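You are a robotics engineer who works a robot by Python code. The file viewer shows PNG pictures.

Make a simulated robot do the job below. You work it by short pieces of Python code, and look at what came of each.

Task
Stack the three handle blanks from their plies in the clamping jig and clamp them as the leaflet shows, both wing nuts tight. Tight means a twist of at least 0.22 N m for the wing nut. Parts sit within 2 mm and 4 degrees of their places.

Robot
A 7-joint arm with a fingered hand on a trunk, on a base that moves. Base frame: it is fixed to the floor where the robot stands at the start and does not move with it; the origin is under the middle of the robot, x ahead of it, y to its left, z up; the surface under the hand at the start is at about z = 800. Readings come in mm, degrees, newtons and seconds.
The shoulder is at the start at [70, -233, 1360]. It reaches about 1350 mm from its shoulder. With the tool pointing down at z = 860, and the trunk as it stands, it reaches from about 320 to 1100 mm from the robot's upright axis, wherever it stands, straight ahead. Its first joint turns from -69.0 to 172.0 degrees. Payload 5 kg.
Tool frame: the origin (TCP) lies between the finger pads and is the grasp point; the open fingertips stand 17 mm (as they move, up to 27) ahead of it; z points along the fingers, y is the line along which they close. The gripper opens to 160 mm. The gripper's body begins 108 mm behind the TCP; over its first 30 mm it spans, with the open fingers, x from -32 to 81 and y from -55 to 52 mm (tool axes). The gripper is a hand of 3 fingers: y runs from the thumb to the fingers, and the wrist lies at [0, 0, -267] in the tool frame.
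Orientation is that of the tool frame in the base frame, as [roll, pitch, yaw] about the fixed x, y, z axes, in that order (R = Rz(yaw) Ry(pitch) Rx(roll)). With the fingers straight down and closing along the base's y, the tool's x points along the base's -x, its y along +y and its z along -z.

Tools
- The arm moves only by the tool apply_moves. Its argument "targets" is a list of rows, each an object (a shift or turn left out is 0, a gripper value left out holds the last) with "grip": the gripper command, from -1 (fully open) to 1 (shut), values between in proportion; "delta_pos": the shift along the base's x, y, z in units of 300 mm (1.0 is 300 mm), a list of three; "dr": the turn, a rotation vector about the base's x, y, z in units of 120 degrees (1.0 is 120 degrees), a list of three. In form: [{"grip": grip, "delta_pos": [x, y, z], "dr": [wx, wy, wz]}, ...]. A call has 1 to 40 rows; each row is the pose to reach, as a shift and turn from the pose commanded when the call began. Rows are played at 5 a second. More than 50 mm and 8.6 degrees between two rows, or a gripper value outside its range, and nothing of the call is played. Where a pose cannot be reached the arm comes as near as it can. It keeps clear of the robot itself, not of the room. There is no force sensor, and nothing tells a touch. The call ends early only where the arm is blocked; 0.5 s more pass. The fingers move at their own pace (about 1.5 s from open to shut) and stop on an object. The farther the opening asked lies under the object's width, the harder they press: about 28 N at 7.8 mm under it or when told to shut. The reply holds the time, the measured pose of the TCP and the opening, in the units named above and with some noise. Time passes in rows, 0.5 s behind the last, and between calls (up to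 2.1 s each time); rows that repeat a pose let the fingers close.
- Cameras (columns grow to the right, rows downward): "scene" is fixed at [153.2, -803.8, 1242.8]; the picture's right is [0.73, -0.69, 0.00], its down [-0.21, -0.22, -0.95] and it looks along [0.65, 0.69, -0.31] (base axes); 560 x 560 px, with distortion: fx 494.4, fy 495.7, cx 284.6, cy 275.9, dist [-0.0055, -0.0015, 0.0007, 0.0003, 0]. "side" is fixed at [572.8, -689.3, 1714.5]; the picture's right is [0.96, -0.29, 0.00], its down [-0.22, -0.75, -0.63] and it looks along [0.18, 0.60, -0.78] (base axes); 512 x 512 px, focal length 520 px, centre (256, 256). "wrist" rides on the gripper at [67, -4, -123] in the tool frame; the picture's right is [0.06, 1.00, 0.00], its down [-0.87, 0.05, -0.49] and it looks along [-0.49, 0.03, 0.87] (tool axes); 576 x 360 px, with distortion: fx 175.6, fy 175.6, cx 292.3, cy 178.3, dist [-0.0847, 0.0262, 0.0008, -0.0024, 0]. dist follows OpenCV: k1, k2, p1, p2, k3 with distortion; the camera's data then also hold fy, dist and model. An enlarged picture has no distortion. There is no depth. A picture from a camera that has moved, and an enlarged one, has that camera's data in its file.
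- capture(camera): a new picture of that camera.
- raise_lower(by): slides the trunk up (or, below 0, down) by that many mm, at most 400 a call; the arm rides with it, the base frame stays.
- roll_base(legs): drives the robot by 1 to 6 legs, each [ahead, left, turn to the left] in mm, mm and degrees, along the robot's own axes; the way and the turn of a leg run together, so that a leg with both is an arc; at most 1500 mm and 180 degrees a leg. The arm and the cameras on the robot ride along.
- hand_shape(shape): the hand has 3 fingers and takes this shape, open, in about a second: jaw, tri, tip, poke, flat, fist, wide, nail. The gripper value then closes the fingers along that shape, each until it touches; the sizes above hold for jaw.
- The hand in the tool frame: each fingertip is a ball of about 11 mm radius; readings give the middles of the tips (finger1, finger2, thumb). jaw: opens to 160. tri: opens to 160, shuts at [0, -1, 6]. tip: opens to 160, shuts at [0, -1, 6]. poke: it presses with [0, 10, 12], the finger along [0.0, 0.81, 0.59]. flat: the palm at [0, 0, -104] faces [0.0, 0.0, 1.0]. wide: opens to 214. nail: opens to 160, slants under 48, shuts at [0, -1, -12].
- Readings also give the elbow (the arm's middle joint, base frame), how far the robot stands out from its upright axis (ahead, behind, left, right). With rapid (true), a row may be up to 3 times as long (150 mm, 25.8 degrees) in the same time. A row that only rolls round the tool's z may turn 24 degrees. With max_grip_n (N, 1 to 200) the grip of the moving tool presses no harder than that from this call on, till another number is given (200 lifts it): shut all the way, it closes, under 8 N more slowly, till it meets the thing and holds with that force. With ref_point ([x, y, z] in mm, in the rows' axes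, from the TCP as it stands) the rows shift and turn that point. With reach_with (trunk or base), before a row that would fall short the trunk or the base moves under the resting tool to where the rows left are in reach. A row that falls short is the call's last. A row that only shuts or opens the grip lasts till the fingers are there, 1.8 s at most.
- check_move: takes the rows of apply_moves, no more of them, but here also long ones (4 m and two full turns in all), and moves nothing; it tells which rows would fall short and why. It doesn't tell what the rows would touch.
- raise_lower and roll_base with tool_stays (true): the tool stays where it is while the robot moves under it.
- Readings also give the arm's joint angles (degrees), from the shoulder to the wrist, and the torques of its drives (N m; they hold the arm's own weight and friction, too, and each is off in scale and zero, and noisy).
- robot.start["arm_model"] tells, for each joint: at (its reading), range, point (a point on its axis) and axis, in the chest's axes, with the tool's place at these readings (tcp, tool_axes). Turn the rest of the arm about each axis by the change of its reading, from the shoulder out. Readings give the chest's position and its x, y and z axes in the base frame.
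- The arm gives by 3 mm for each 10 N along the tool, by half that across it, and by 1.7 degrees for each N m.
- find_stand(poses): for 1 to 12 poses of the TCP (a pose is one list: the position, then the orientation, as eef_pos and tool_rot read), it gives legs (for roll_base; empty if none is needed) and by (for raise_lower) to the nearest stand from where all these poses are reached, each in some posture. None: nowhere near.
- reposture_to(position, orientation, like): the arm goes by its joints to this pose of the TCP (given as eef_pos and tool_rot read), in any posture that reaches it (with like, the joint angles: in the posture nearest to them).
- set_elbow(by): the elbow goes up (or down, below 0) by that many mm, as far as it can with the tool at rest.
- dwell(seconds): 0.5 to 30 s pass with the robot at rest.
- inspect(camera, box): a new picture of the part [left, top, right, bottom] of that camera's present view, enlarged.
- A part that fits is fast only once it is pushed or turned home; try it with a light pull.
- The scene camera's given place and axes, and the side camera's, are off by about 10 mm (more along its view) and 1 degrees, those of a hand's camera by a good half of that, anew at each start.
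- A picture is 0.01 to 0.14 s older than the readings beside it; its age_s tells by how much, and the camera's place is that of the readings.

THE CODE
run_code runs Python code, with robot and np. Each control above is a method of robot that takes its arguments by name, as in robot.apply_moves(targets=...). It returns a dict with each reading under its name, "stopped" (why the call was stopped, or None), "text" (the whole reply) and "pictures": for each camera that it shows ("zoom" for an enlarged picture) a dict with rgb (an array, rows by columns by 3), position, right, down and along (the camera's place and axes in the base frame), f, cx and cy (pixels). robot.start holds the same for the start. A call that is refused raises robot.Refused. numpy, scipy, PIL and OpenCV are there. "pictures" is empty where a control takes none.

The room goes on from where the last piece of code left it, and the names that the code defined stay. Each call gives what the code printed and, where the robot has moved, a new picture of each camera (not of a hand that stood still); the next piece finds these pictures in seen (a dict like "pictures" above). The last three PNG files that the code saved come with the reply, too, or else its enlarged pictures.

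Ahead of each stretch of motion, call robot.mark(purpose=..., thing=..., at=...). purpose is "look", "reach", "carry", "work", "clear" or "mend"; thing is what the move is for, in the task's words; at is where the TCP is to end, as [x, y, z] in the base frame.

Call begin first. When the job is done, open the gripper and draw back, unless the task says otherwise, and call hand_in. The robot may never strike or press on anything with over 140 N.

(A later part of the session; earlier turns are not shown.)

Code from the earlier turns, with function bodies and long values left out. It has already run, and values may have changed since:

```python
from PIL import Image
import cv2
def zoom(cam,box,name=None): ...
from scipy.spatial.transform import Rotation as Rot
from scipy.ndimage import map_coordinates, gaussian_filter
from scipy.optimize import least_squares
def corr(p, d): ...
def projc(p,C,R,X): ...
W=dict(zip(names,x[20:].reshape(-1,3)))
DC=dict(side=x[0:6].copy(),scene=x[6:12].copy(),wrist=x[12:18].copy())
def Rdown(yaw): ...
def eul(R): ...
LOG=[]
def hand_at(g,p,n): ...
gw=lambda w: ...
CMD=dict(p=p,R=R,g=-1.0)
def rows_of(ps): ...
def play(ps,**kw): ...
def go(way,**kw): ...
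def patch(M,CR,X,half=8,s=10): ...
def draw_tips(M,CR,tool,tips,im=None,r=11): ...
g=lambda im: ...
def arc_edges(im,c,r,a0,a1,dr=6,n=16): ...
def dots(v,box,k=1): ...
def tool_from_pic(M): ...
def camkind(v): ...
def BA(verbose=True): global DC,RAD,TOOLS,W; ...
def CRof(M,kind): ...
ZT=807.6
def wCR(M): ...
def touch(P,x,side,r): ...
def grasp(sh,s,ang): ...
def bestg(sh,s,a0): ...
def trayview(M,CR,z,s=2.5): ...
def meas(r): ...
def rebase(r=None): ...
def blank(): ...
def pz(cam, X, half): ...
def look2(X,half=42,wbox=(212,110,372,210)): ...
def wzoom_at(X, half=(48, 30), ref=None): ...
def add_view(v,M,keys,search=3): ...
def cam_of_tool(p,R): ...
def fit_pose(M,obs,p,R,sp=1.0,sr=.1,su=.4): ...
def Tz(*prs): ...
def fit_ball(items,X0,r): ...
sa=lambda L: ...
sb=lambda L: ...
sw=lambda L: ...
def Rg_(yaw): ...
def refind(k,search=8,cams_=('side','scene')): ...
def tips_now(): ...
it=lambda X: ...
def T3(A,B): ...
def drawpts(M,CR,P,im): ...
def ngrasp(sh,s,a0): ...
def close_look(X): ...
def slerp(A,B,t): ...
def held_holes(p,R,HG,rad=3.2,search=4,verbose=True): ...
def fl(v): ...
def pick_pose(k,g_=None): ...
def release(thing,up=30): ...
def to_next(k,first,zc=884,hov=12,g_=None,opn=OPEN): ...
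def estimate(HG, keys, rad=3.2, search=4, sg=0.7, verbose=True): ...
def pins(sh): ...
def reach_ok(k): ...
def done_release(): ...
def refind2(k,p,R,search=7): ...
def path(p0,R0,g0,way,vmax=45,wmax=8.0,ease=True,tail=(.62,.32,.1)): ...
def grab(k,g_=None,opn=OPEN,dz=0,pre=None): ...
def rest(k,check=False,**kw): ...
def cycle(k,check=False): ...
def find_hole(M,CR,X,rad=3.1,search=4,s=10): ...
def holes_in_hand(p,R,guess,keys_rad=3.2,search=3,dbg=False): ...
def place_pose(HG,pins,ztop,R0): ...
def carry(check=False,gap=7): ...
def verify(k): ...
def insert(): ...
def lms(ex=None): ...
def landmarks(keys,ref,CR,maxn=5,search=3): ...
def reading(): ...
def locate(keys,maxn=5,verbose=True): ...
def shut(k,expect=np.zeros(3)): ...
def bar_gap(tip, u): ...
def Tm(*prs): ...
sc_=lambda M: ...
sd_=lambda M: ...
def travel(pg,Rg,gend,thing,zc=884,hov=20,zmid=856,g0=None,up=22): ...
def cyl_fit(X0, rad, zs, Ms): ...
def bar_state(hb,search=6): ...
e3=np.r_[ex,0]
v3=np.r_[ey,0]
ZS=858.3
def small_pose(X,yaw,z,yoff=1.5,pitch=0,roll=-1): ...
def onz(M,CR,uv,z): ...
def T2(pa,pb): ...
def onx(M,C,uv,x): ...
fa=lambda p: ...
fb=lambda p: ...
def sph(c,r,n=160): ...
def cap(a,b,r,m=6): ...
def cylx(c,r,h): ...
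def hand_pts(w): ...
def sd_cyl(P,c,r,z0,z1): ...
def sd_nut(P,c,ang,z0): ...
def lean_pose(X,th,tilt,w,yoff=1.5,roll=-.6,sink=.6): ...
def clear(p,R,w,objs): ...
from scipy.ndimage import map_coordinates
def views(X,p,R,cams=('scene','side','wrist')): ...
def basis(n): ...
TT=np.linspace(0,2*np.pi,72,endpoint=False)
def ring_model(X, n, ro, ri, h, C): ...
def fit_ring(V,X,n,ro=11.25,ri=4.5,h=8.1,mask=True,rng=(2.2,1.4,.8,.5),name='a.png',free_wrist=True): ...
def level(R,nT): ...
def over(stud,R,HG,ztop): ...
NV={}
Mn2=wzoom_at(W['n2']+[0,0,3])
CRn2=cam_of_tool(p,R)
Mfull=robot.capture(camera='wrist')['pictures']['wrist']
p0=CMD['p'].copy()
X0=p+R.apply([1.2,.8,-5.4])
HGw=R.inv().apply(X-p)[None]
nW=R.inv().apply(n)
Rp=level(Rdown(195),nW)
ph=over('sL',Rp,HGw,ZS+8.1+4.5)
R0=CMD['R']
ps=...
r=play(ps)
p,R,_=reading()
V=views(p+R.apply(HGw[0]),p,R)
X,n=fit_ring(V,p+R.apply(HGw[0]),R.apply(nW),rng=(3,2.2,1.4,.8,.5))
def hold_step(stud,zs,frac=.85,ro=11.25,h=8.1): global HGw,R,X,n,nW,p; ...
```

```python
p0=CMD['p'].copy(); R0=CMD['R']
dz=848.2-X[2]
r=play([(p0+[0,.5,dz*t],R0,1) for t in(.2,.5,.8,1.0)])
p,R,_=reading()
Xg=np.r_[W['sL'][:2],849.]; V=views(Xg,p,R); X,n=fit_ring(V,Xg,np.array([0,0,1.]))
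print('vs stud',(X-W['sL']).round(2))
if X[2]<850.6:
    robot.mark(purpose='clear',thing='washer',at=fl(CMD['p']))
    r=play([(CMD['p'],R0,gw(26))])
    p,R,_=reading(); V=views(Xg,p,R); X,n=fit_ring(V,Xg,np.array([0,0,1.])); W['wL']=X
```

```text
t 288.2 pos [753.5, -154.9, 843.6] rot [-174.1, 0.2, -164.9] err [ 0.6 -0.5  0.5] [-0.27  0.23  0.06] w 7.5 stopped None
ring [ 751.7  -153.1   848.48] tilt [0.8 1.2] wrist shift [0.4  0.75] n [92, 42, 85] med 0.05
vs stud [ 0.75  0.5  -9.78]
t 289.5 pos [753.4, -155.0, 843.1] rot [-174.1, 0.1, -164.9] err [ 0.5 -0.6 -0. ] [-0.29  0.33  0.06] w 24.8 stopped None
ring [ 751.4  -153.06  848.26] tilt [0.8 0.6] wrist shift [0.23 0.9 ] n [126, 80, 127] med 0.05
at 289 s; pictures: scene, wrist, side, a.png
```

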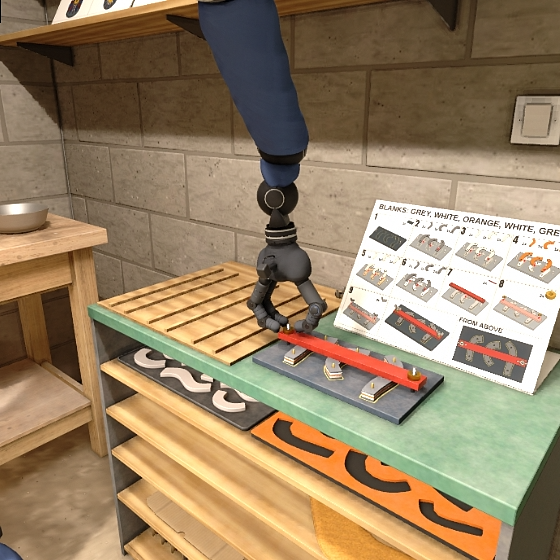

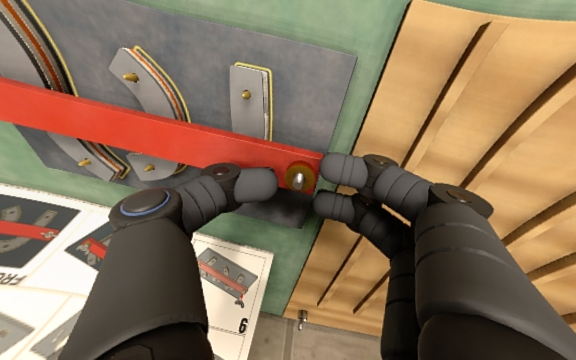

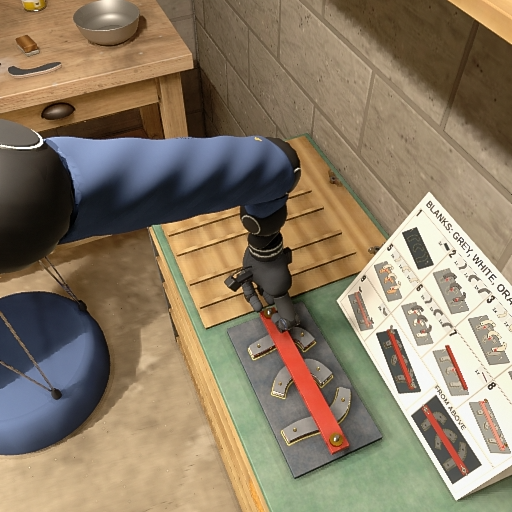

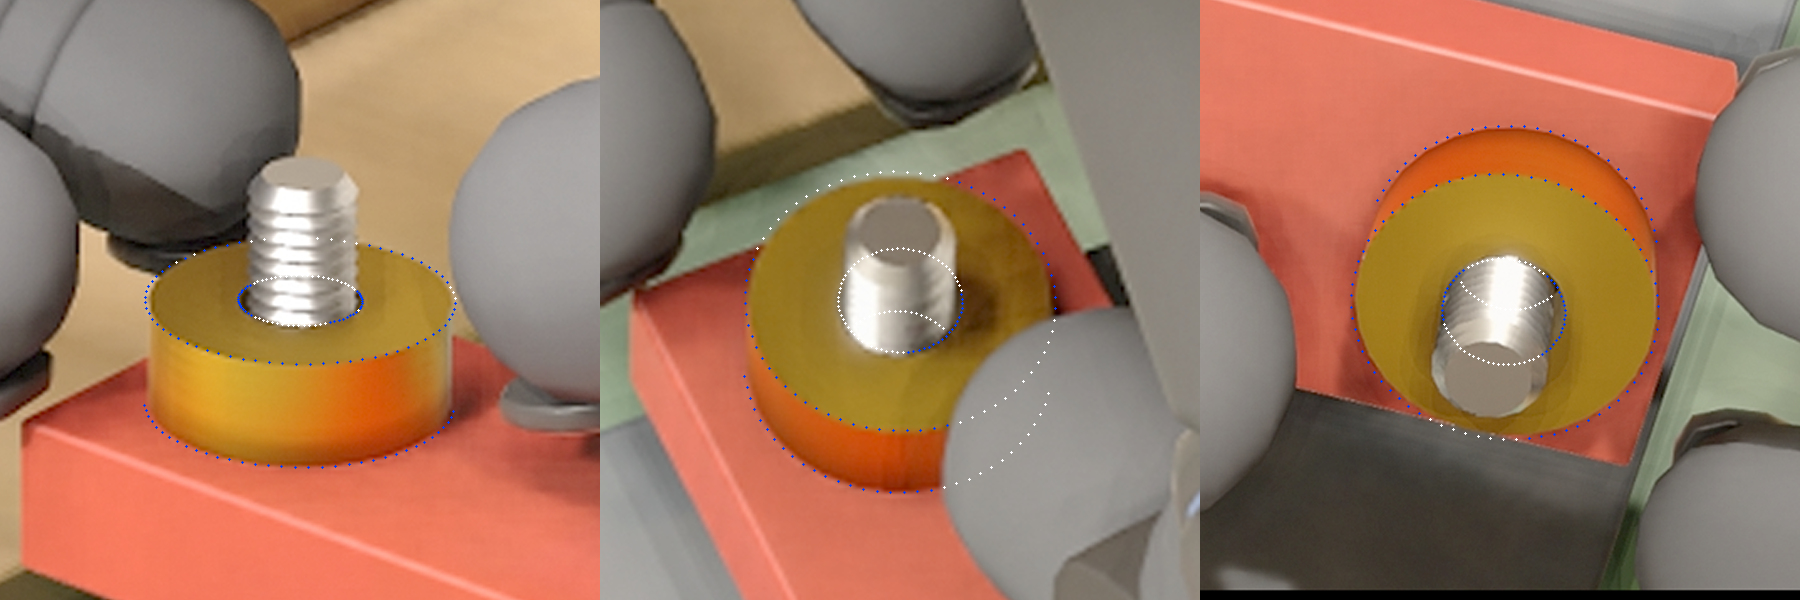

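```python
A=zoom('scene',[320,185,480,345]); B=zoom('side',[325,175,475,325])
Image.fromarray(np.hstack([A['rgb'][24:536],B['rgb']])).save('a.png')
# wing face rectified from two views
def face(M,CR,c,ang,off,s=14):
    a=np.radians(ang); d=np.array([np.cos(a),np.sin(a),0]); m=np.array([-np.sin(a),np.cos(a),0]); m*=np.sign((CR[0]-c)@m)
    r_,z_=np.meshgrid(np.arange(-28,28,1/s),np.arange(27,-3,-1/s))
    P=np.r_[c[:2],ZT]+off*m+r_.reshape(-1,1)*d+z_.reshape(-1,1)*[0,0,1]
    uv=projc(M,*CR,P).reshape(r_.shape+(2,)).astype(np.float32)
    im=np.ascontiguousarray(g(cv2.remap(M['rgb'],uv[...,0],uv[...,1],cv2.INTER_CUBIC)))
    for r0 in range(-25,26,5):
        for z0 in range(0,26,5): cv2.circle(im,(int((r0+28)*s),int((27-z0)*s)),1,(0,0,255),-1)
    return im
a,b=NV['n1']; a2,b2=NV['n2']
Image.fromarray(np.vstack([np.hstack([face(a,corr(a,DC['scene']),W['n1'],100,2),face(b,corr(b,DC['side']),W['n1'],100,2)]),np.hstack([face(a2,corr(a2,DC['scene']),W['n2'],6.4,2),face(b2,corr(b2,DC['side']),W['n2'],6.4,2)])])).save('b.png')
print(robot.capture(camera='wrist')['text'][:600])
```

```text
taken
at 289 s; pictures: a.png, b.png
```

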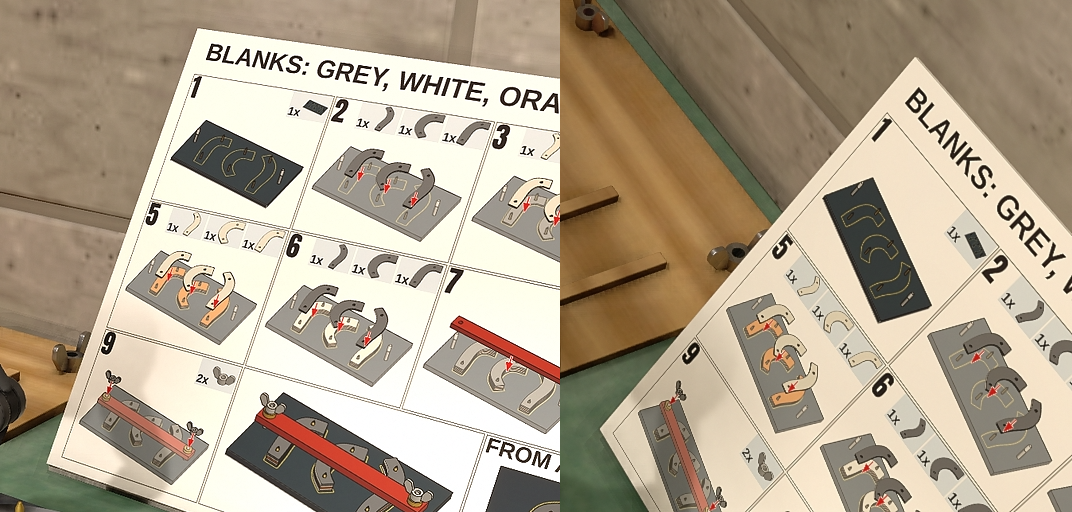

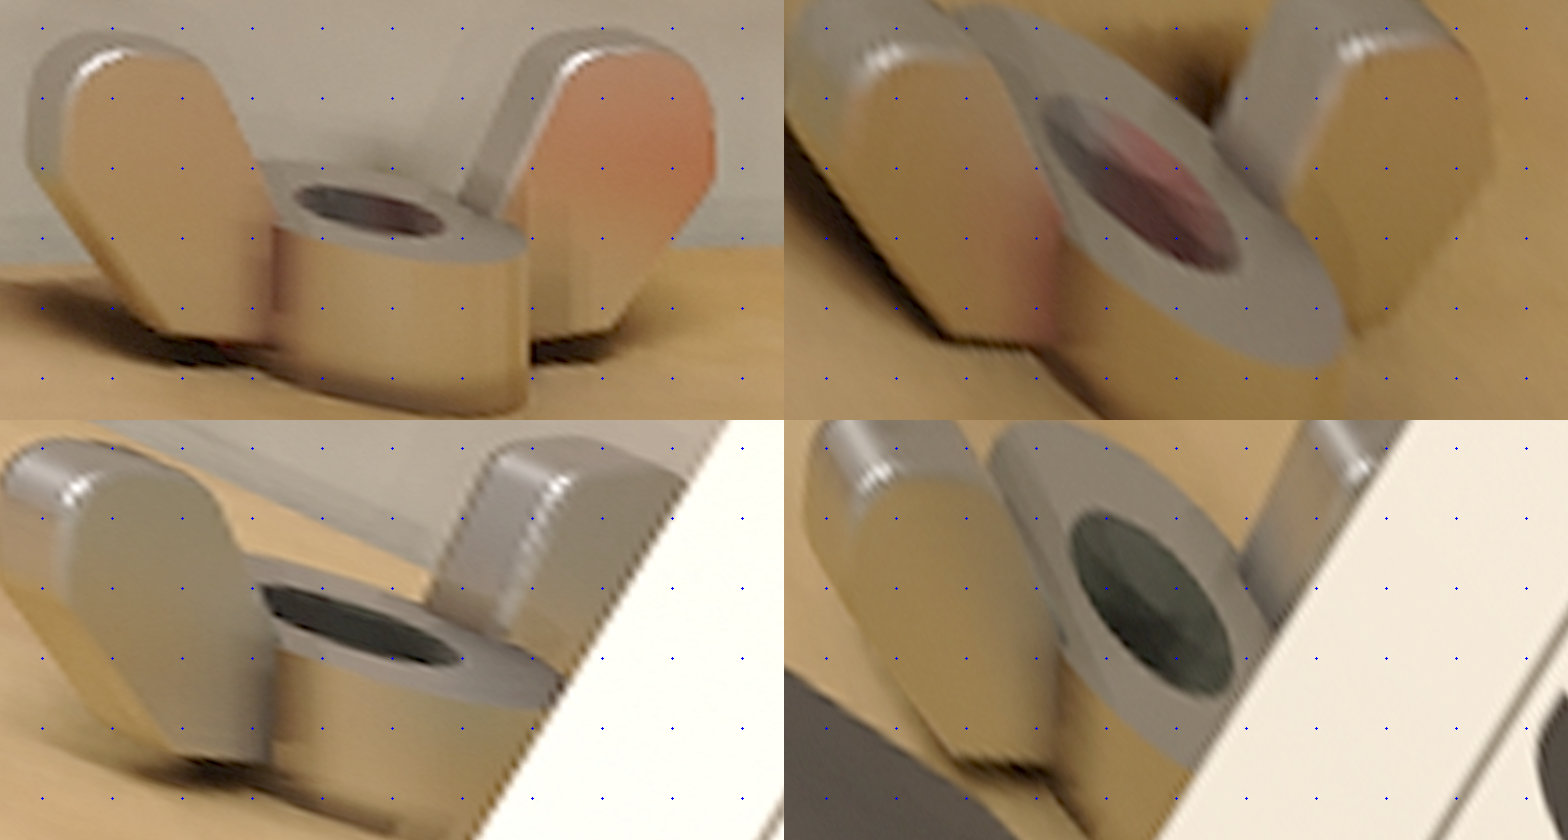

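```python
cA_,cB_=corr(A,DC['scene']),corr(B,DC['side'])
E1=Tm((A,cA_,np.array([198,52.])),(B,cB_,np.array([357,57.]))); E0=Tm((A,cA_,np.array([47,489.])),(B,cB_,np.array([40,427.])))
for E in(E0,E1): print(E.round(1),round(E@e3,1),round(E@v3,1))
WO=np.array([(8.8,2.6),(16,3.3),(23.3,14.5),(23.3,18),(22.3,21),(20,23),(17,23.6),(13.8,22.6),(8,11.5)])
def _outl():
    P=[];T=[]
    for a_,b_ in zip(WO[:-1],WO[1:]):
        L=np.linalg.norm(b_-a_); m=max(1,int(L/1.2))
        for t in (np.arange(m)+.5)/m: P.append(a_+(b_-a_)*t); T.append((b_-a_)/L)
    return np.array(P),np.array(T)
OP,OT=_outl(); WT=1.9
from matplotlib.path import Path as _P
```

```text
[ 905.5 -137.3  803. ] 882.9 -243.6
[1054.3 -125.7 1065.7] 1032.0 -249.7
Traceback (most recent call last):
  File "code118", line 12, in <module>
    from matplotlib.path import Path as _P
ModuleNotFoundError: No module named 'matplotlib'
at 289 s; pictures: none, as the robot has not moved
```

```python
im=g(Mfull['rgb']); Image.fromarray(cv2.resize(im[:220,:330],None,fx=4,fy=4,interpolation=cv2.INTER_CUBIC)).save('a.png')
K=np.array([[Mfull['f'],0,Mfull['cx']],[0,Mfull['fy'],Mfull['cy']],[0,0,1]])
def wray(uv,CR):
    q=cv2.undistortPoints(np.array([[uv]],float),K,np.array(Mfull['dist'],float)).ravel(); return CR[1]@np.r_[q,1]
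for uv,z in(((133,110),800),((140,2),800),((137,55),800),((196,143),ZT),((238,2),ZT)):
    d=wray(uv,CRn2); X=CRn2[0]+d*(z-CRn2[0][2])/d[2]; print(uv,X.round(1),round(X@e3,1),round(X@v3,1))
for uv in((2,55),(60,80),(100,97)):
    d=wray(uv,CRn2)
    for v in(-250,-260,-270):
        X=CRn2[0]+d*(v-CRn2[0]@v3)/(d@v3); print(uv,v,round(X@e3,1),round(X[2],1))
```

```text
(133, 110) [1095.9 -121.6  800. ] 1073.8 -250.5
(140, 2) [1026.1 -130.7  800. ] 1003.4 -251.2
(137, 55) [1054.7 -127.2  800. ] 1032.2 -251.2
(196, 143) [1083.   -68.4  807.6] 1067.3 -196.2
(238, 2) [989.8 -84.4 807.6] 972.8 -201.0
(2, 55) -250 1036.6 856.7
(2, 55) -260 1043.2 848.7
(2, 55) -270 1049.8 840.7
(60, 80) -250 1045.3 844.0
(60, 80) -260 1052.8 834.6
(60, 80) -270 1060.3 825.2
(100, 97) -250 1056.9 826.6
(100, 97) -260 1065.6 815.4
(100, 97) -270 1074.4 804.1
at 289 s; pictures: a.png
```

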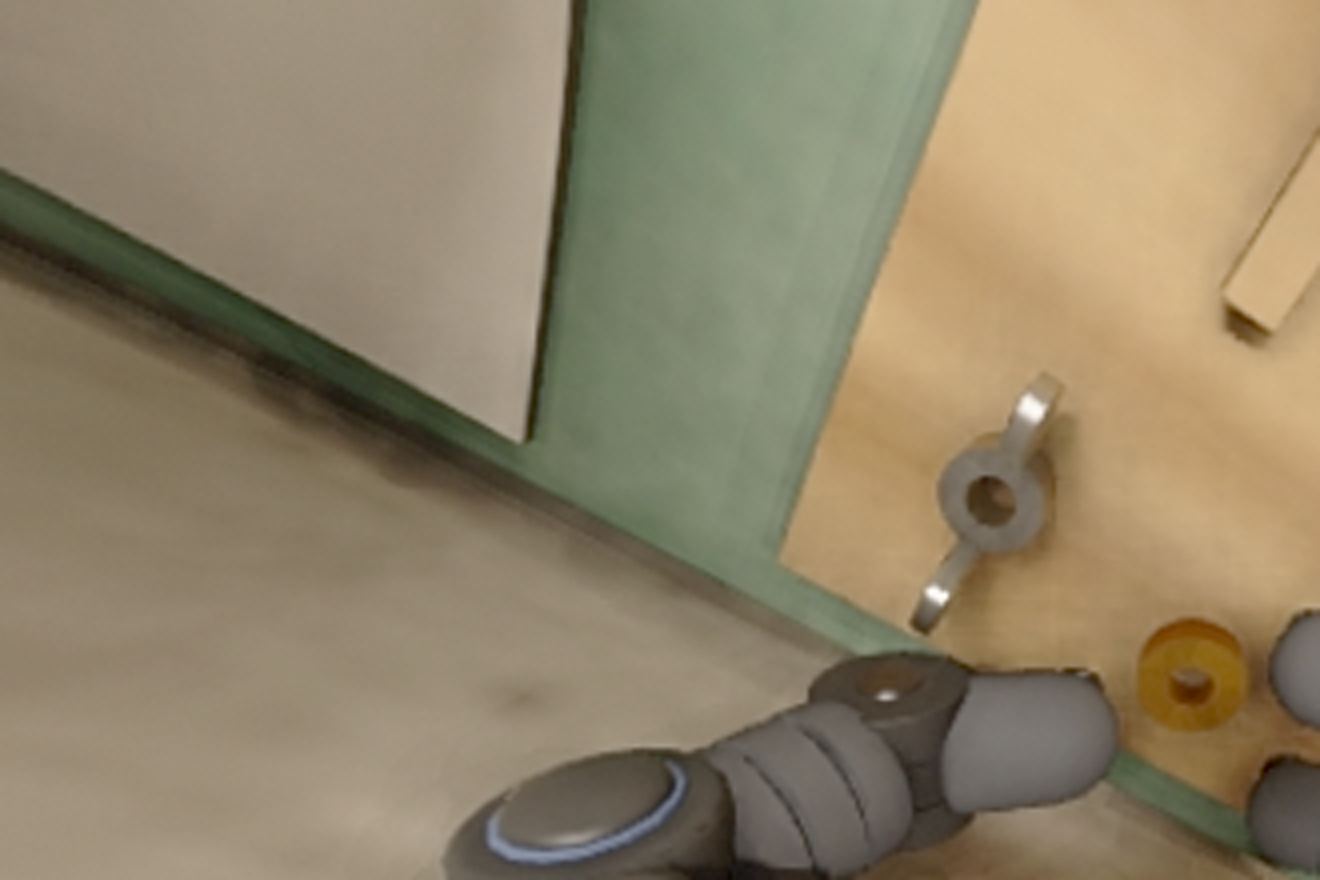

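```python
_wm=np.zeros((280,280),np.uint8); cv2.fillPoly(_wm,[np.round(np.vstack([WO,[(5,11),(5,2.6)]])*10).astype(np.int32)],1); _wm=cv2.erode(_wm,np.ones((5,5),np.uint8))
def in_nut(Q):
    r=np.hypot(Q[...,0],Q[...,1]); z=Q[...,2]
    hub=(r<8.8)&(r>4.7)&(z>.2)&(z<10.8)
    i=np.clip((z*10).astype(int),0,279); j=np.clip((np.abs(Q[...,0])*10).astype(int),0,279)
    return hub|((_wm[i,j]>0)&(np.abs(Q[...,1])<WT-.2)&(r>6))
def nut_edges(Cl):
    c,s=np.cos(TT),np.sin(TT); rad=np.c_[c,s,0*c]; tan=np.c_[-s,c,0*c]; P=[];T=[]
    for r_,z_ in((9,11),(4.5,11),(9,0),(4.5,0)):
        k=np.abs(rad[:,1])*r_>WT+.5 if (r_,z_)==(9,11) else np.ones(72,bool)
        P.append((rad*r_+[0,0,z_])[k]); T.append(tan[k])
    d=Cl[:2]/np.linalg.norm(Cl[:2]); m=np.array([-d[1],d[0],0])
    for sg in(1,-1):
        zz=np.arange(1,10.5,1.); P.append(sg*9*m+np.outer(zz,[0,0,1])); T.append(np.tile([0,0,1.],(len(zz),1)))
    for sx in(1,-1):
        for sy in(1,-1):
            P.append(np.c_[sx*OP[:,0],np.full(len(OP),sy*WT),OP[:,1]]); T.append(np.c_[sx*OT[:,0],0*OT[:,0],OT[:,1]])
    P=np.vstack(P);T=np.vstack(T); D=Cl-P; D/=np.linalg.norm(D,axis=1)[:,None]
    vis=~in_nut(P[:,None]+D[:,None]*np.arange(.5,50,.4)[None,:,None]).any(1)
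    return P[vis],T[vis]
def hand_caps(p,R,tips):
    C=[]
    for t,r_,sg in zip(np.array(tips,float),(10.4,10.4,11.8),(1,1,-1)):
        d=t+([0,25.3,-9] if sg>0 else [0,-22.7,-7.1]); pp=np.array([t[0],sg*(68.5+.6*(abs(t[1])-25)),-58]); m=np.array([t[0],sg*38,-108])
        C+=[(t,d,r_+.4),(d,pp,r_+2),(pp,m,r_+3)]
    C+=[(np.array([0,-22,-135.]),np.array([0,22,-135.]),36)]
    return [(p+R.apply(a),p+R.apply(b),r_) for a,b,r_ in C]
def hidden(P,C,caps):
    D=C-P; L=np.linalg.norm(D,axis=1); D=D/L[:,None]; h=np.zeros(len(P),bool)
    for a,b,r_ in caps:
        for t in np.linspace(0,1,9):
            q=a+(b-a)*t-P; s=np.clip((q*D).sum(1),0,L-15); h|=np.linalg.norm(q-D*s[:,None],axis=1)<r_
    return h
def fit_nut(V,X,Rn,caps=(),rng=(2,1.3,.8,.5),name='a.png',flat=False,extra=None):
    # X = centre of the hub's underside, Rn: x along the wings, z up the hub
    G_=[gaussian_filter(np.log(M['rgb'].astype(float)+20),(1.2,1.2,0)) for M,_,_ in V]; sh=np.zeros(2)
    for rg in rng:
        obs=[]
        for (M,CR,c),im in zip(V,G_):
            Pl,Tl=nut_edges(Rn.inv().apply(CR[0]-X)); o=CR[1][:,:2]@sh if c=='wrist' else 0
            P=X+o+Rn.apply(Pl); T=Rn.apply(Tl); uv=projc(M,*CR,P); t=projc(M,*CR,P+.1*T)-uv; t/=np.linalg.norm(t,axis=1)[:,None]+1e-9; nn=np.c_[t[:,1],-t[:,0]]
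            k=M['f']/np.linalg.norm(X-CR[0]); s=np.arange(-rg*k-1,rg*k+1.01,.5); Q=uv[:,None]+nn[:,None]*s[None,:,None]
            pr=np.stack([map_coordinates(im[...,j],[Q[...,1],Q[...,0]],order=1,mode='nearest') for j in range(3)],-1)
            gr=np.linalg.norm(np.gradient(pr,axis=1),axis=2); j=(np.minimum(gr,.05)*(1+gr)*np.exp(-.5*(s/(rg*k))**2)).argmax(1); ii=np.arange(len(P))
            hh,ww=im.shape[:2]
            ok=(gr[ii,j]>.005)&(j>0)&(j<len(s)-1)&~hidden(P,CR[0],caps)&(uv[:,0]>3)&(uv[:,0]<ww-4)&(uv[:,1]>3)&(uv[:,1]<hh-4)
            if extra: ok&=extra(M,c,uv)
            obs.append((Pl,ok,Q[ii,j],nn,k))
        def f(x):
            Rr=Rot.from_rotvec(x[3:6])*Rn; o=[(sh+x[6:])/.7*.3]
            if flat: o.append(Rr.apply([0,0,1.])[:2]*1000)
            for (M,CR,c),(Pl,ok,q,nn,k) in zip(V,obs):
                P=X+x[:3]+Rr.apply(Pl)+(CR[1][:,:2]@(sh+x[6:]) if c=='wrist' else 0); o.append((((projc(M,*CR,P)-q)*nn).sum(1)/k)[ok])
            return np.concatenate(o)
        s_=least_squares(f,np.zeros(8),loss='cauchy',f_scale=.2*rg+.05,x_scale=[1,1,1,.05,.05,.05,1,1]); x=s_.x
        X=X+x[:3]; Rn=Rot.from_rotvec(x[3:6])*Rn; sh=sh+x[6:]
    ims=[]
    for (M,CR,c),(Pl,ok,q,nn,k) in zip(V,obs):
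        o=CR[1][:,:2]@sh if c=='wrist' else 0
        uv=projc(M,*CR,X+o+Rn.apply(Pl)); c0=projc(M,*CR,X+[0,0,8])[0]; z=620/(2*32*k)
        im=cv2.warpAffine(g(M['rgb']),np.array([[z,0,310-z*c0[0]],[0,z,310-z*c0[1]]]),(620,620),flags=cv2.INTER_CUBIC)
        for u_,o_ in zip((uv-c0)*z+310,ok):
            if o_: cv2.circle(im,(int(round(u_[0])),int(round(u_[1]))),1,(0,60,255),-1)
        ims.append(im)
    if name: Image.fromarray(np.hstack(ims)).save(name)
    n=Rn.apply([0,0,1.]); w=Rn.apply([1.,0,0])
    print('nut',X.round(2),'tilt',np.degrees(n[:2]).round(1),'wings',np.degrees(np.arctan2(w[1],w[0])).round(1),'shift',sh.round(1),'n',[int(o[1].sum()) for o in obs],'med',np.median(np.abs(s_.fun)).round(2))
    return X,Rn
Rz=lambda a:Rot.from_euler('z',a,degrees=True)
notcard=lambda M,c,uv: map_coordinates(cv2.dilate(M['rgb'][...,2],np.ones((13,13),np.uint8)),[uv[:,1],uv[:,0]],order=0,mode='nearest')<(190 if c!='wrist' else 300)
a,b=NV['n1']; N1=fit_nut([(a,corr(a,DC['scene']),'scene'),(b,corr(b,DC['side']),'side')],np.r_[W['n1'][:2],ZT],Rz(100),name='b.png')
V=views(W['n2'],p,R,cams=('scene','side'))+[(Mn2,CRn2,'wrist')]
N2=fit_nut(V,np.r_[W['n2'][:2],ZT],Rz(6.4),extra=notcard)
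```

```text
nut [1030.77  200.11  807.7 ] tilt [0.3 0.1] wings 99.3 shift [0. 0.] n [276, 267] med 0.05
nut [1038.07  -43.96  807.67] tilt [0.  0.8] wings 7.2 shift [-0.2  0.7] n [182, 163, 300] med 0.04
at 289 s; pictures: b.png, a.png
```

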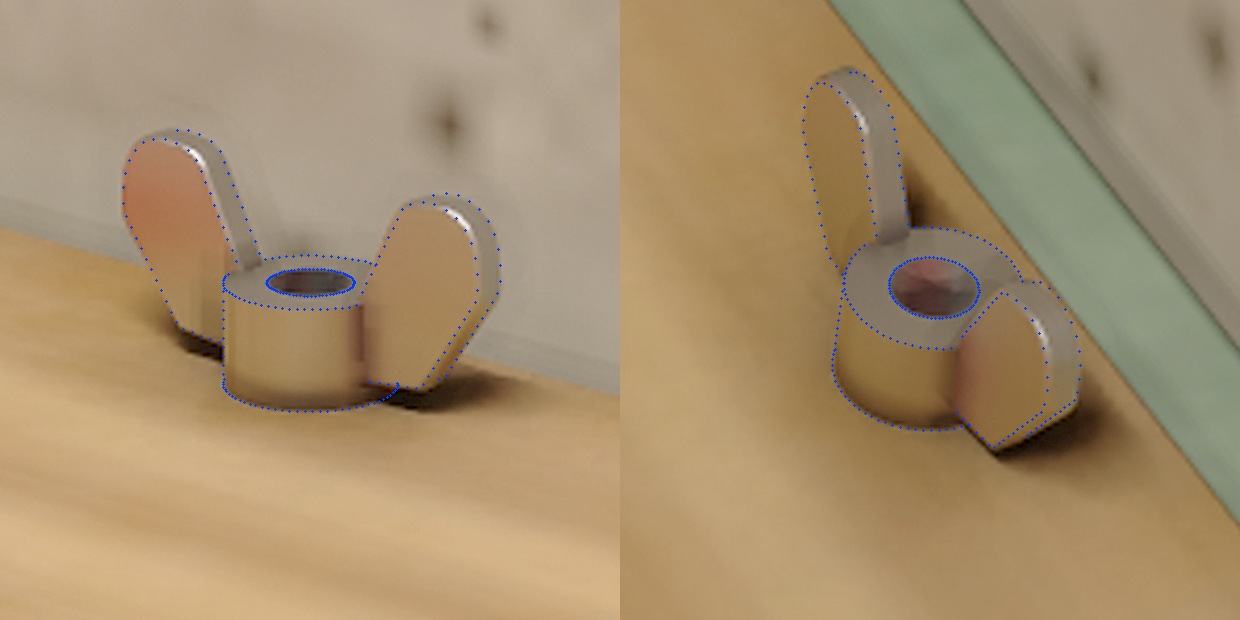

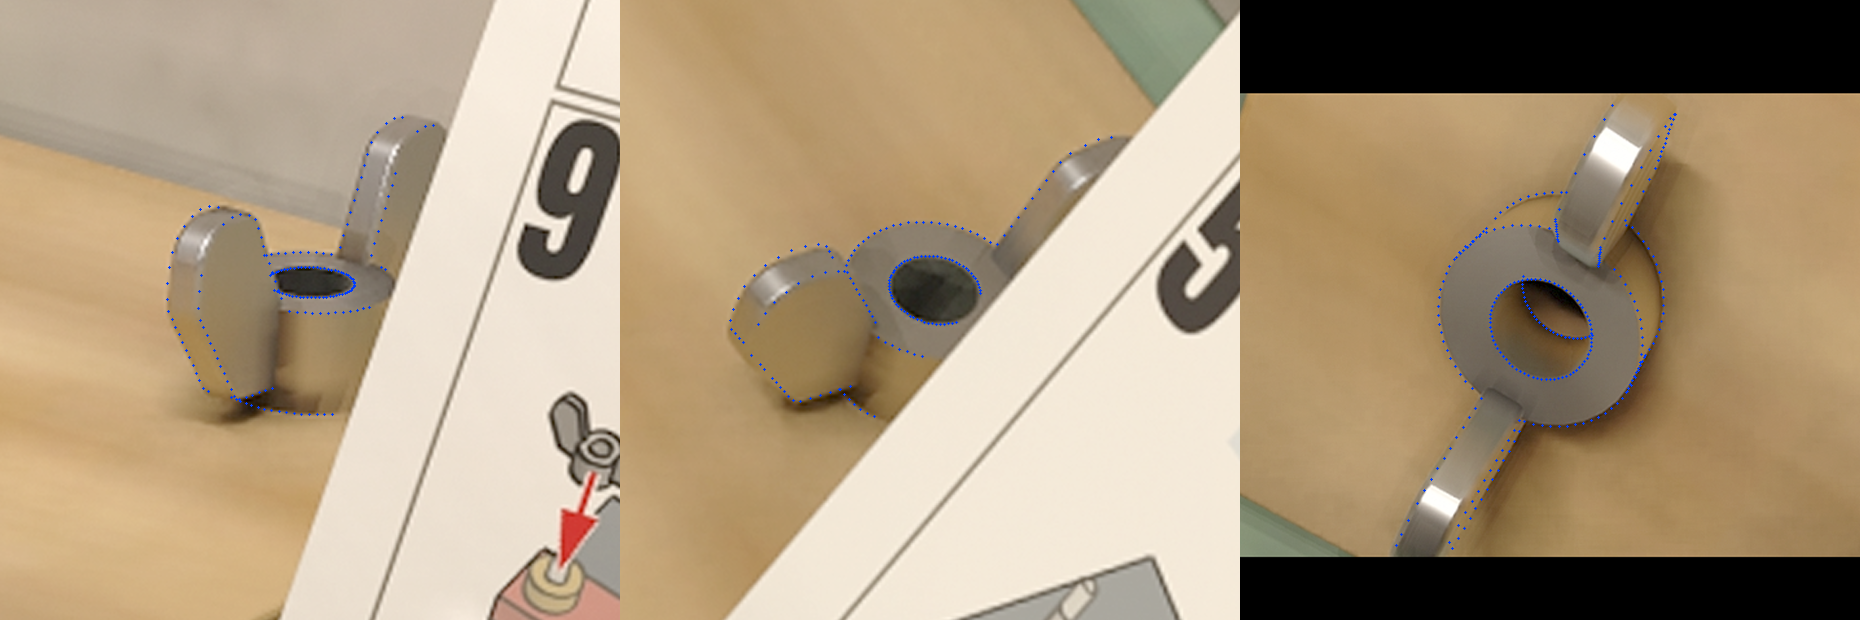

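```python
W['n2']=np.array([1038.3,-43.8,818.6]); W['n1']=np.array([1030.8,200.15,818.65])
def sd_easel(P):
    t=(E1-E0); L=np.linalg.norm(t); t=t/L; m=np.cross(t,v3); m/=np.linalg.norm(m); s=np.cross(m,t); s*=np.sign(s@v3); m*=np.sign(m@e3)
    Q=P-E0; d=np.c_[np.abs(Q@t-L/2)-L/2,np.abs(Q@m-3)-3,Q@s]
    return np.minimum(d.max(1),0)+np.linalg.norm(np.maximum(d,0),axis=1)
def clear2(p,R,w,objs=()):
    o=clear(p,R,w,objs); P=p+R.apply(np.vstack(list(hand_pts(w).values()))); o['easel']=round(float(sd_easel(P).min()),1); return o
pg,Rg,dz=lean_pose(W['n2'],.4,2,22,yoff=2.5,roll=-1.5); print(pg,dz,clear2(pg,Rg,22,['n2']))
p0,R0=CMD['p'].copy(),CMD['R']; g0=CMD['g']; g1=gw(22)
uvz=lambda u,v,z: u*e3+v*v3+[0,0,z]
ps=go([(p0+[0,0,22],R0,g0),(p0+[18,22,42],slerp(R0,Rg,.1),g0),(uvz(880,-135,888),slerp(R0,Rg,.6),g1),(uvz(995,-140,862),Rg,g1),(pg-e3*3+[0,3,32],Rg,g1),(pg+[0,0,13],Rg,g1)],vmax=42)
for p_,R_,_ in ps: print(p_.round(),clear2(p_,R_,24,['n2']))
print(robot.check_move(targets=rows_of(ps))['text'])
```

```text
[1038.83501273  -46.06845806  805.86802639] [0.2 1.3 0. ] {'wall': 11.0, 'n2': 5.0, 'easel': 15.2}
[ 753. -154.  862.] {'wall': 304.9, 'n2': 258.0, 'easel': 149.9}
[ 770. -133.  885.] {'wall': 285.6, 'n2': 241.6, 'easel': 147.9}
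[ 795. -104.  886.] {'wall': 257.6, 'n2': 212.8, 'easel': 124.3}
[820. -76. 887.] {'wall': 229.4, 'n2': 186.5, 'easel': 102.9}
[849. -50. 888.] {'wall': 198.6, 'n2': 161.4, 'easel': 85.9}
[882. -32. 888.] {'wall': 163.6, 'n2': 134.3, 'easel': 70.0}
[920. -26. 885.] {'wall': 125.9, 'n2': 101.8, 'easel': 43.8}
[957. -23. 878.] {'wall': 89.0, 'n2': 69.2, 'easel': 29.7}
[994. -21. 866.] {'wall': 53.0, 'n2': 39.6, 'easel': 27.4}
[1025.  -33.  851.] {'wall': 23.1, 'n2': 22.2, 'easel': 40.9}
[1037.  -44.  835.] {'wall': 12.9, 'n2': 15.0, 'easel': 24.1}
[1039.  -46.  823.] {'wall': 11.2, 'n2': 8.2, 'easel': 19.0}
[1039.  -46.  819.] {'wall': 11.0, 'n2': 7.8, 'easel': 18.7}
every row is in reach
fingertips at the last pose, as now bent (base frame): [[1021.0, -26.0, 831.0], [1051.0, -22.0, 832.0], [1042.0, -71.0, 831.0]]
at 289 s; pictures: scene, wrist, side
```

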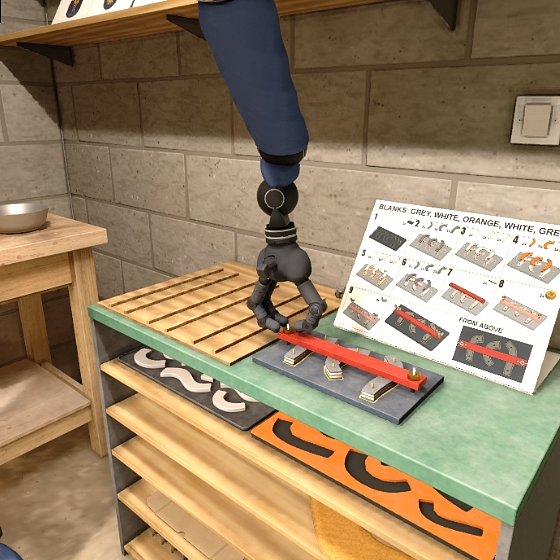

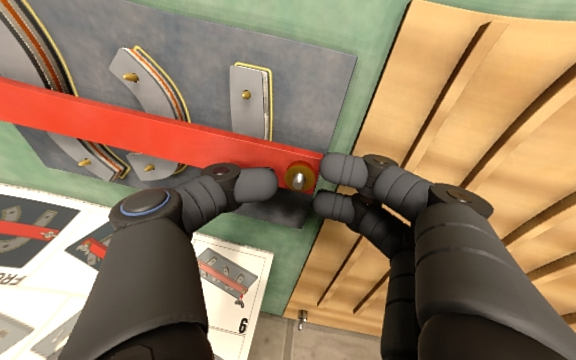

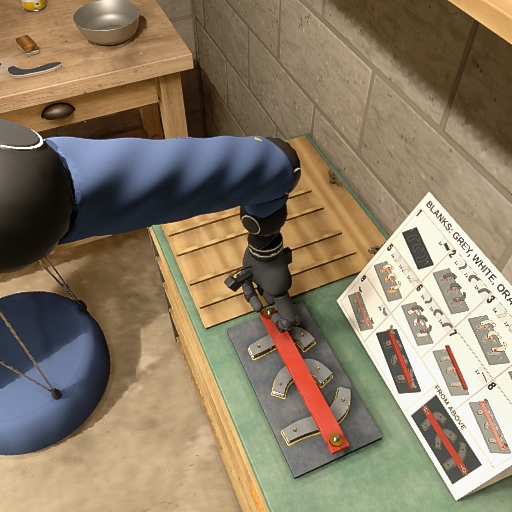

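```python
robot.mark(purpose='reach',thing='wing nut',at=fl(pg))
r=play(ps); print(r['joint torques'])
def see_nut(Xg,Rn,cams=('scene','side','wrist'),**kw):
    p,R,_=reading(); V=[]
    for c in cams:
        if c=='wrist':
            M=wzoom_at(Xg+[0,0,9],half=(64,48))
            if M is not None: V.append((M,cam_of_tool(p,R),c))
        else:
            M=pz(c,Xg+[0,0,9],26); V.append((M,corr(M,DC[c]),c))
    X,Rn=fit_nut(V,Xg,Rn,caps=hand_caps(p,R,LOG[-1]['fingertips']),**kw)
    Rt=R.inv()*Rn; print('  in hand',R.inv().apply(X-p).round(1),'axis',np.degrees(Rt.apply([0,0,1.])[:2]).round(1),'wing',np.degrees(np.arctan2(*Rt.apply([1.,0,0])[[1,0]])).round(1))
    return p,R,X,Rn
p,R=locate(['n2'])
print('off',(p-pg).round(1),np.degrees((R*Rg.inv()).as_rotvec()).round(2))
_=see_nut(*N2,extra=notcard)
```

```text
t 292.5 pos [1040.9, -46.3, 819.0] rot [178.7, 1.8, -172.7] err [ 2.1 -0.2  0.1] [-0.21  0.17  0.09] w 23.8 stopped None
[59.07, 3.96, 11.41, -5.65, -0.34, -0.34, 0.12]
seen ['n2'] pose [1042.27  -46.78  819.62] [178.7, 1.8, -172.7] vs reading [ 1.3 -0.8  0.3] res 0.02
off [ 3.4 -0.7 13.8] [-0.25  0.16  0.13]
nut [1037.91  -43.87  807.61] tilt [0.6 0.6] wings 7.7 shift [ 1.  -0.9] n [182, 180, 308] med 0.05
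  in hand [ 3.1  2.2 11.7] axis [-2.4  1.8] wing 179.7
at 292 s; pictures: scene, wrist, side, a.png
```

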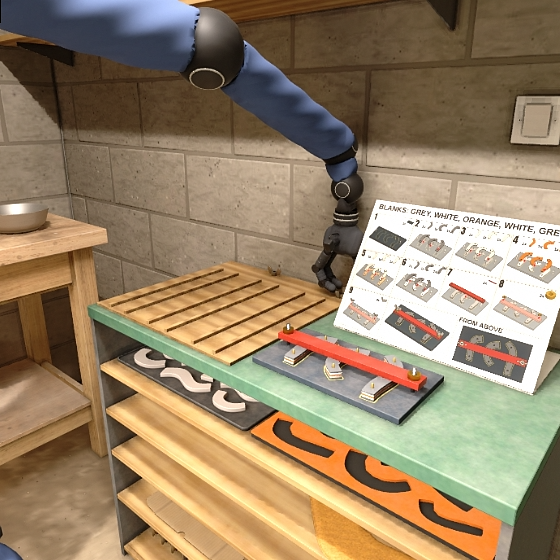

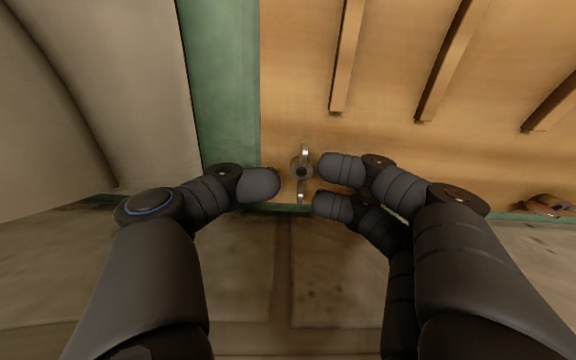

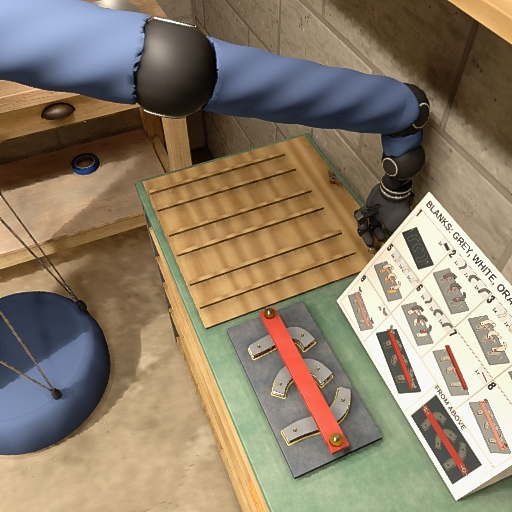

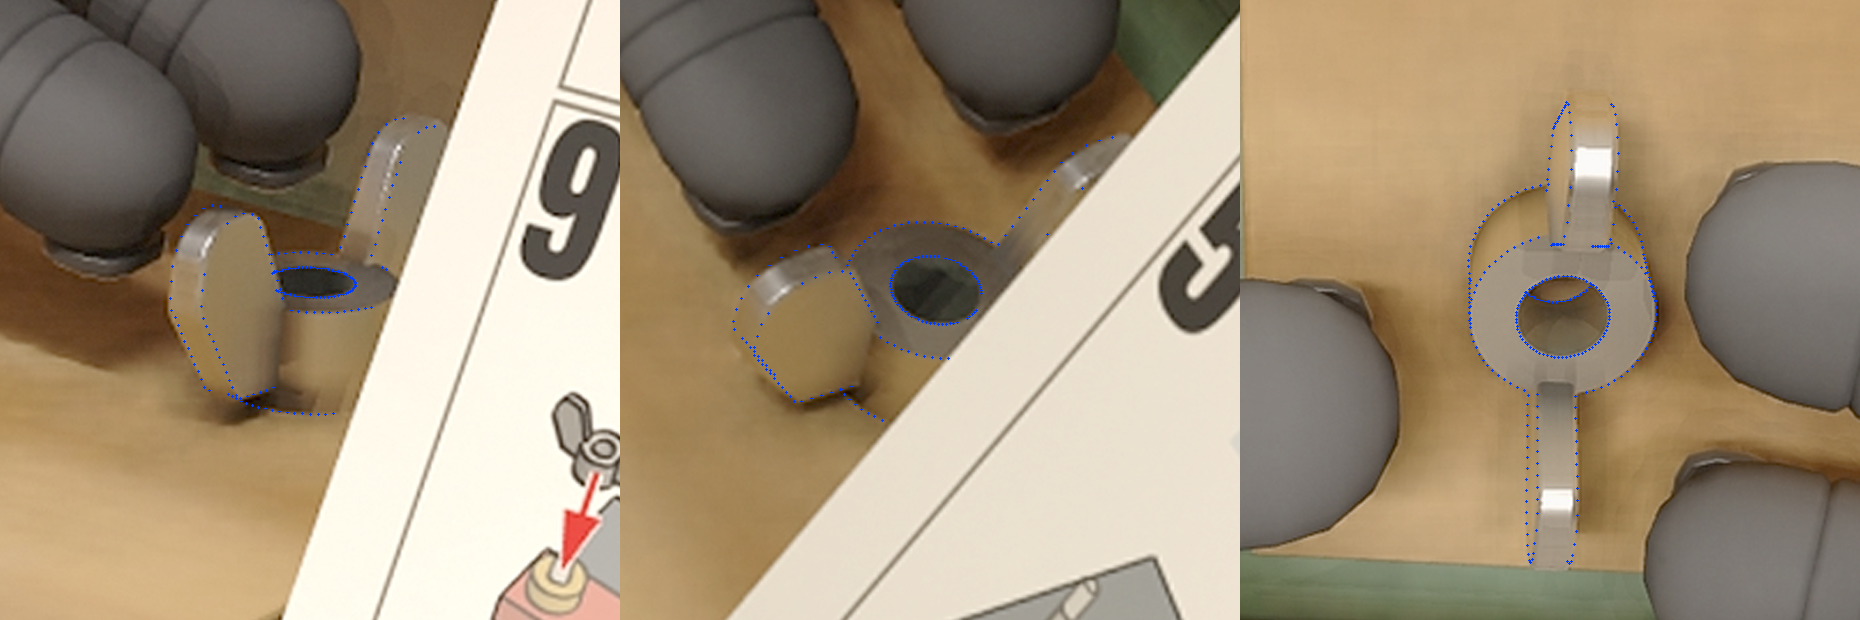

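```python
CMD.update(p=p,R=R)
tgt=pg+[1.2,-0.6,-0.8]
ps=[(p*.35+tgt*.65+[0,0,1],Rg,gw(22)),(tgt,Rg,gw(22)),(tgt,Rg,gw(22)),(tgt,Rg,1.0)]
r=play(ps,max_grip_n=6)
print(r['fingertips'],r['joint torques'])
p,R,X,Rn=see_nut(*N2,extra=notcard,rng=(3,2,1.3,.8,.5))
```

```text
t 293.8 pos [1038.5, -47.0, 806.5] rot [178.5, 2.2, -172.8] err [-1.5 -0.3  1.4] [ 0.04 -0.2   0.  ] w 13.4 stopped None
[[14.3, 15.6, -12.4], [-15.1, 15.1, -12.4], [-0.6, -18.3, -14.6]] [55.79, 1.85, 11.91, -4.82, -0.23, 0.06, 0.3]
nut [1037.91  -43.92  807.62] tilt [0.4 0.6] wings 7.5 shift [ 1.  -0.4] n [172, 172, 258] med 0.03
  in hand [-0.1  2.5 -1. ] axis [-2.7  2. ] wing 179.7
at 294 s; pictures: scene, wrist, side, a.png
```

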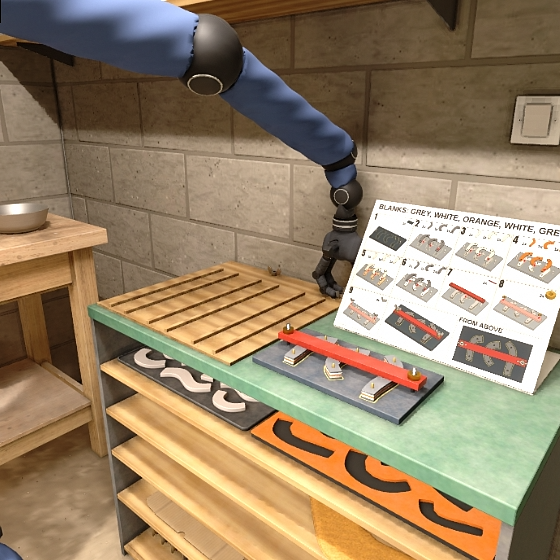

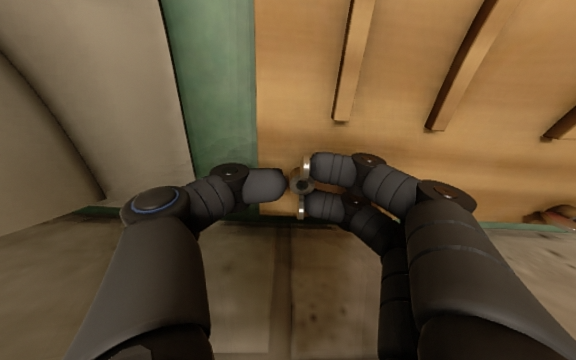

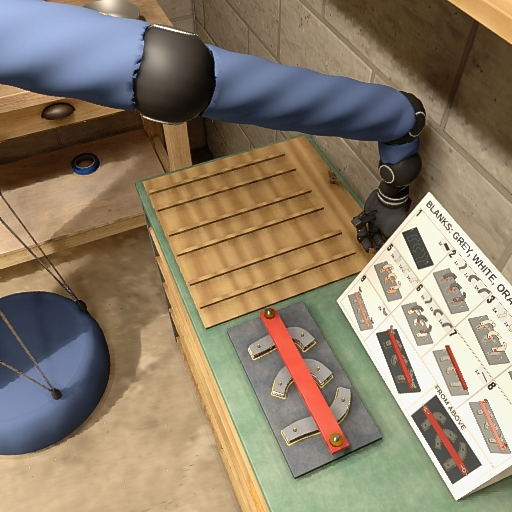

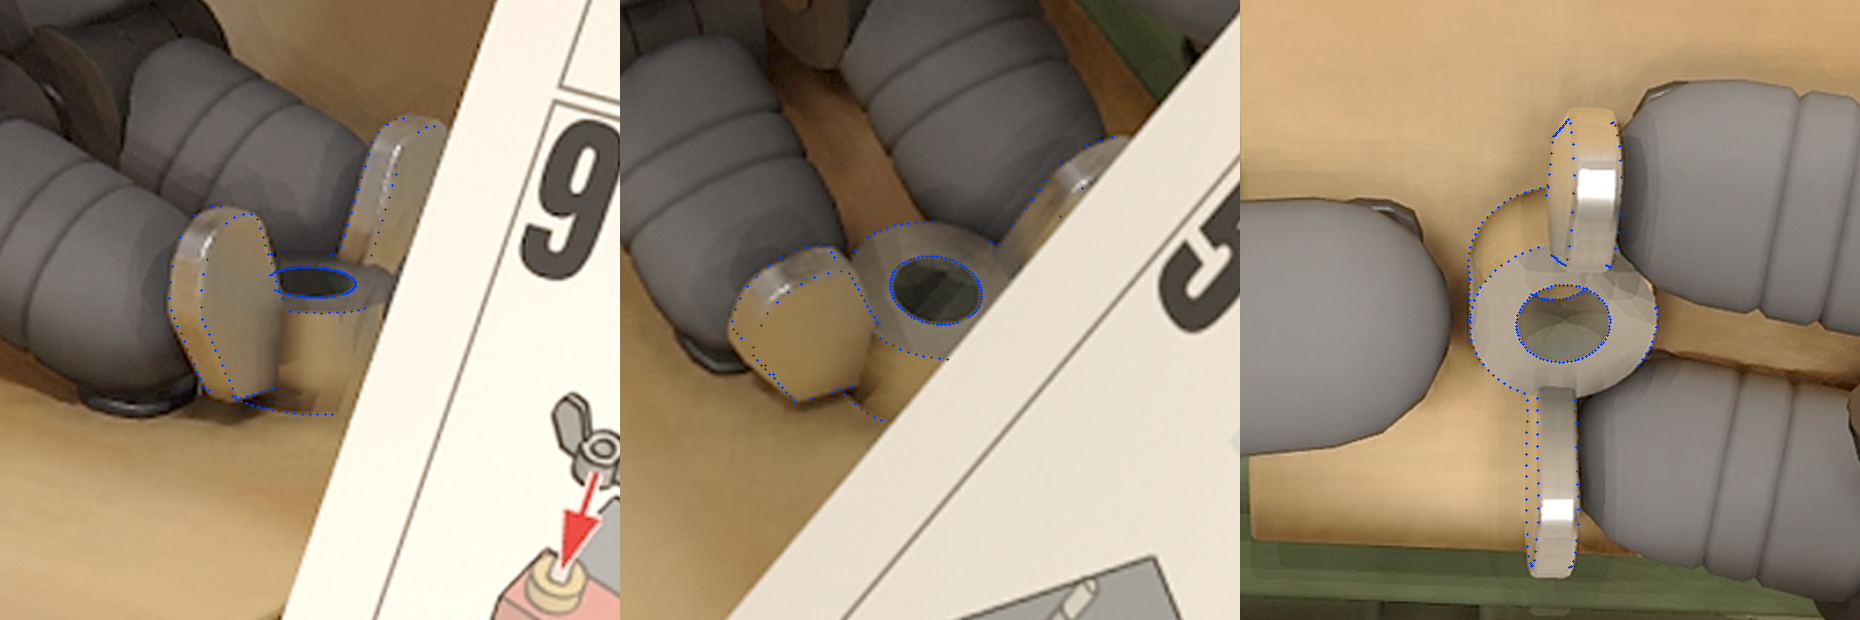

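```python
p,R,X,Rn=see_nut(*N2,extra=notcard,rng=(2,1.3,.8,.5))
```

```text
nut [1037.95  -43.92  807.62] tilt [0.4 0.5] wings 7.5 shift [ 1.  -0.4] n [172, 169, 258] med 0.02
  in hand [-0.1  2.5 -1. ] axis [-2.6  2. ] wing 179.8
at 294 s; pictures: a.png
```

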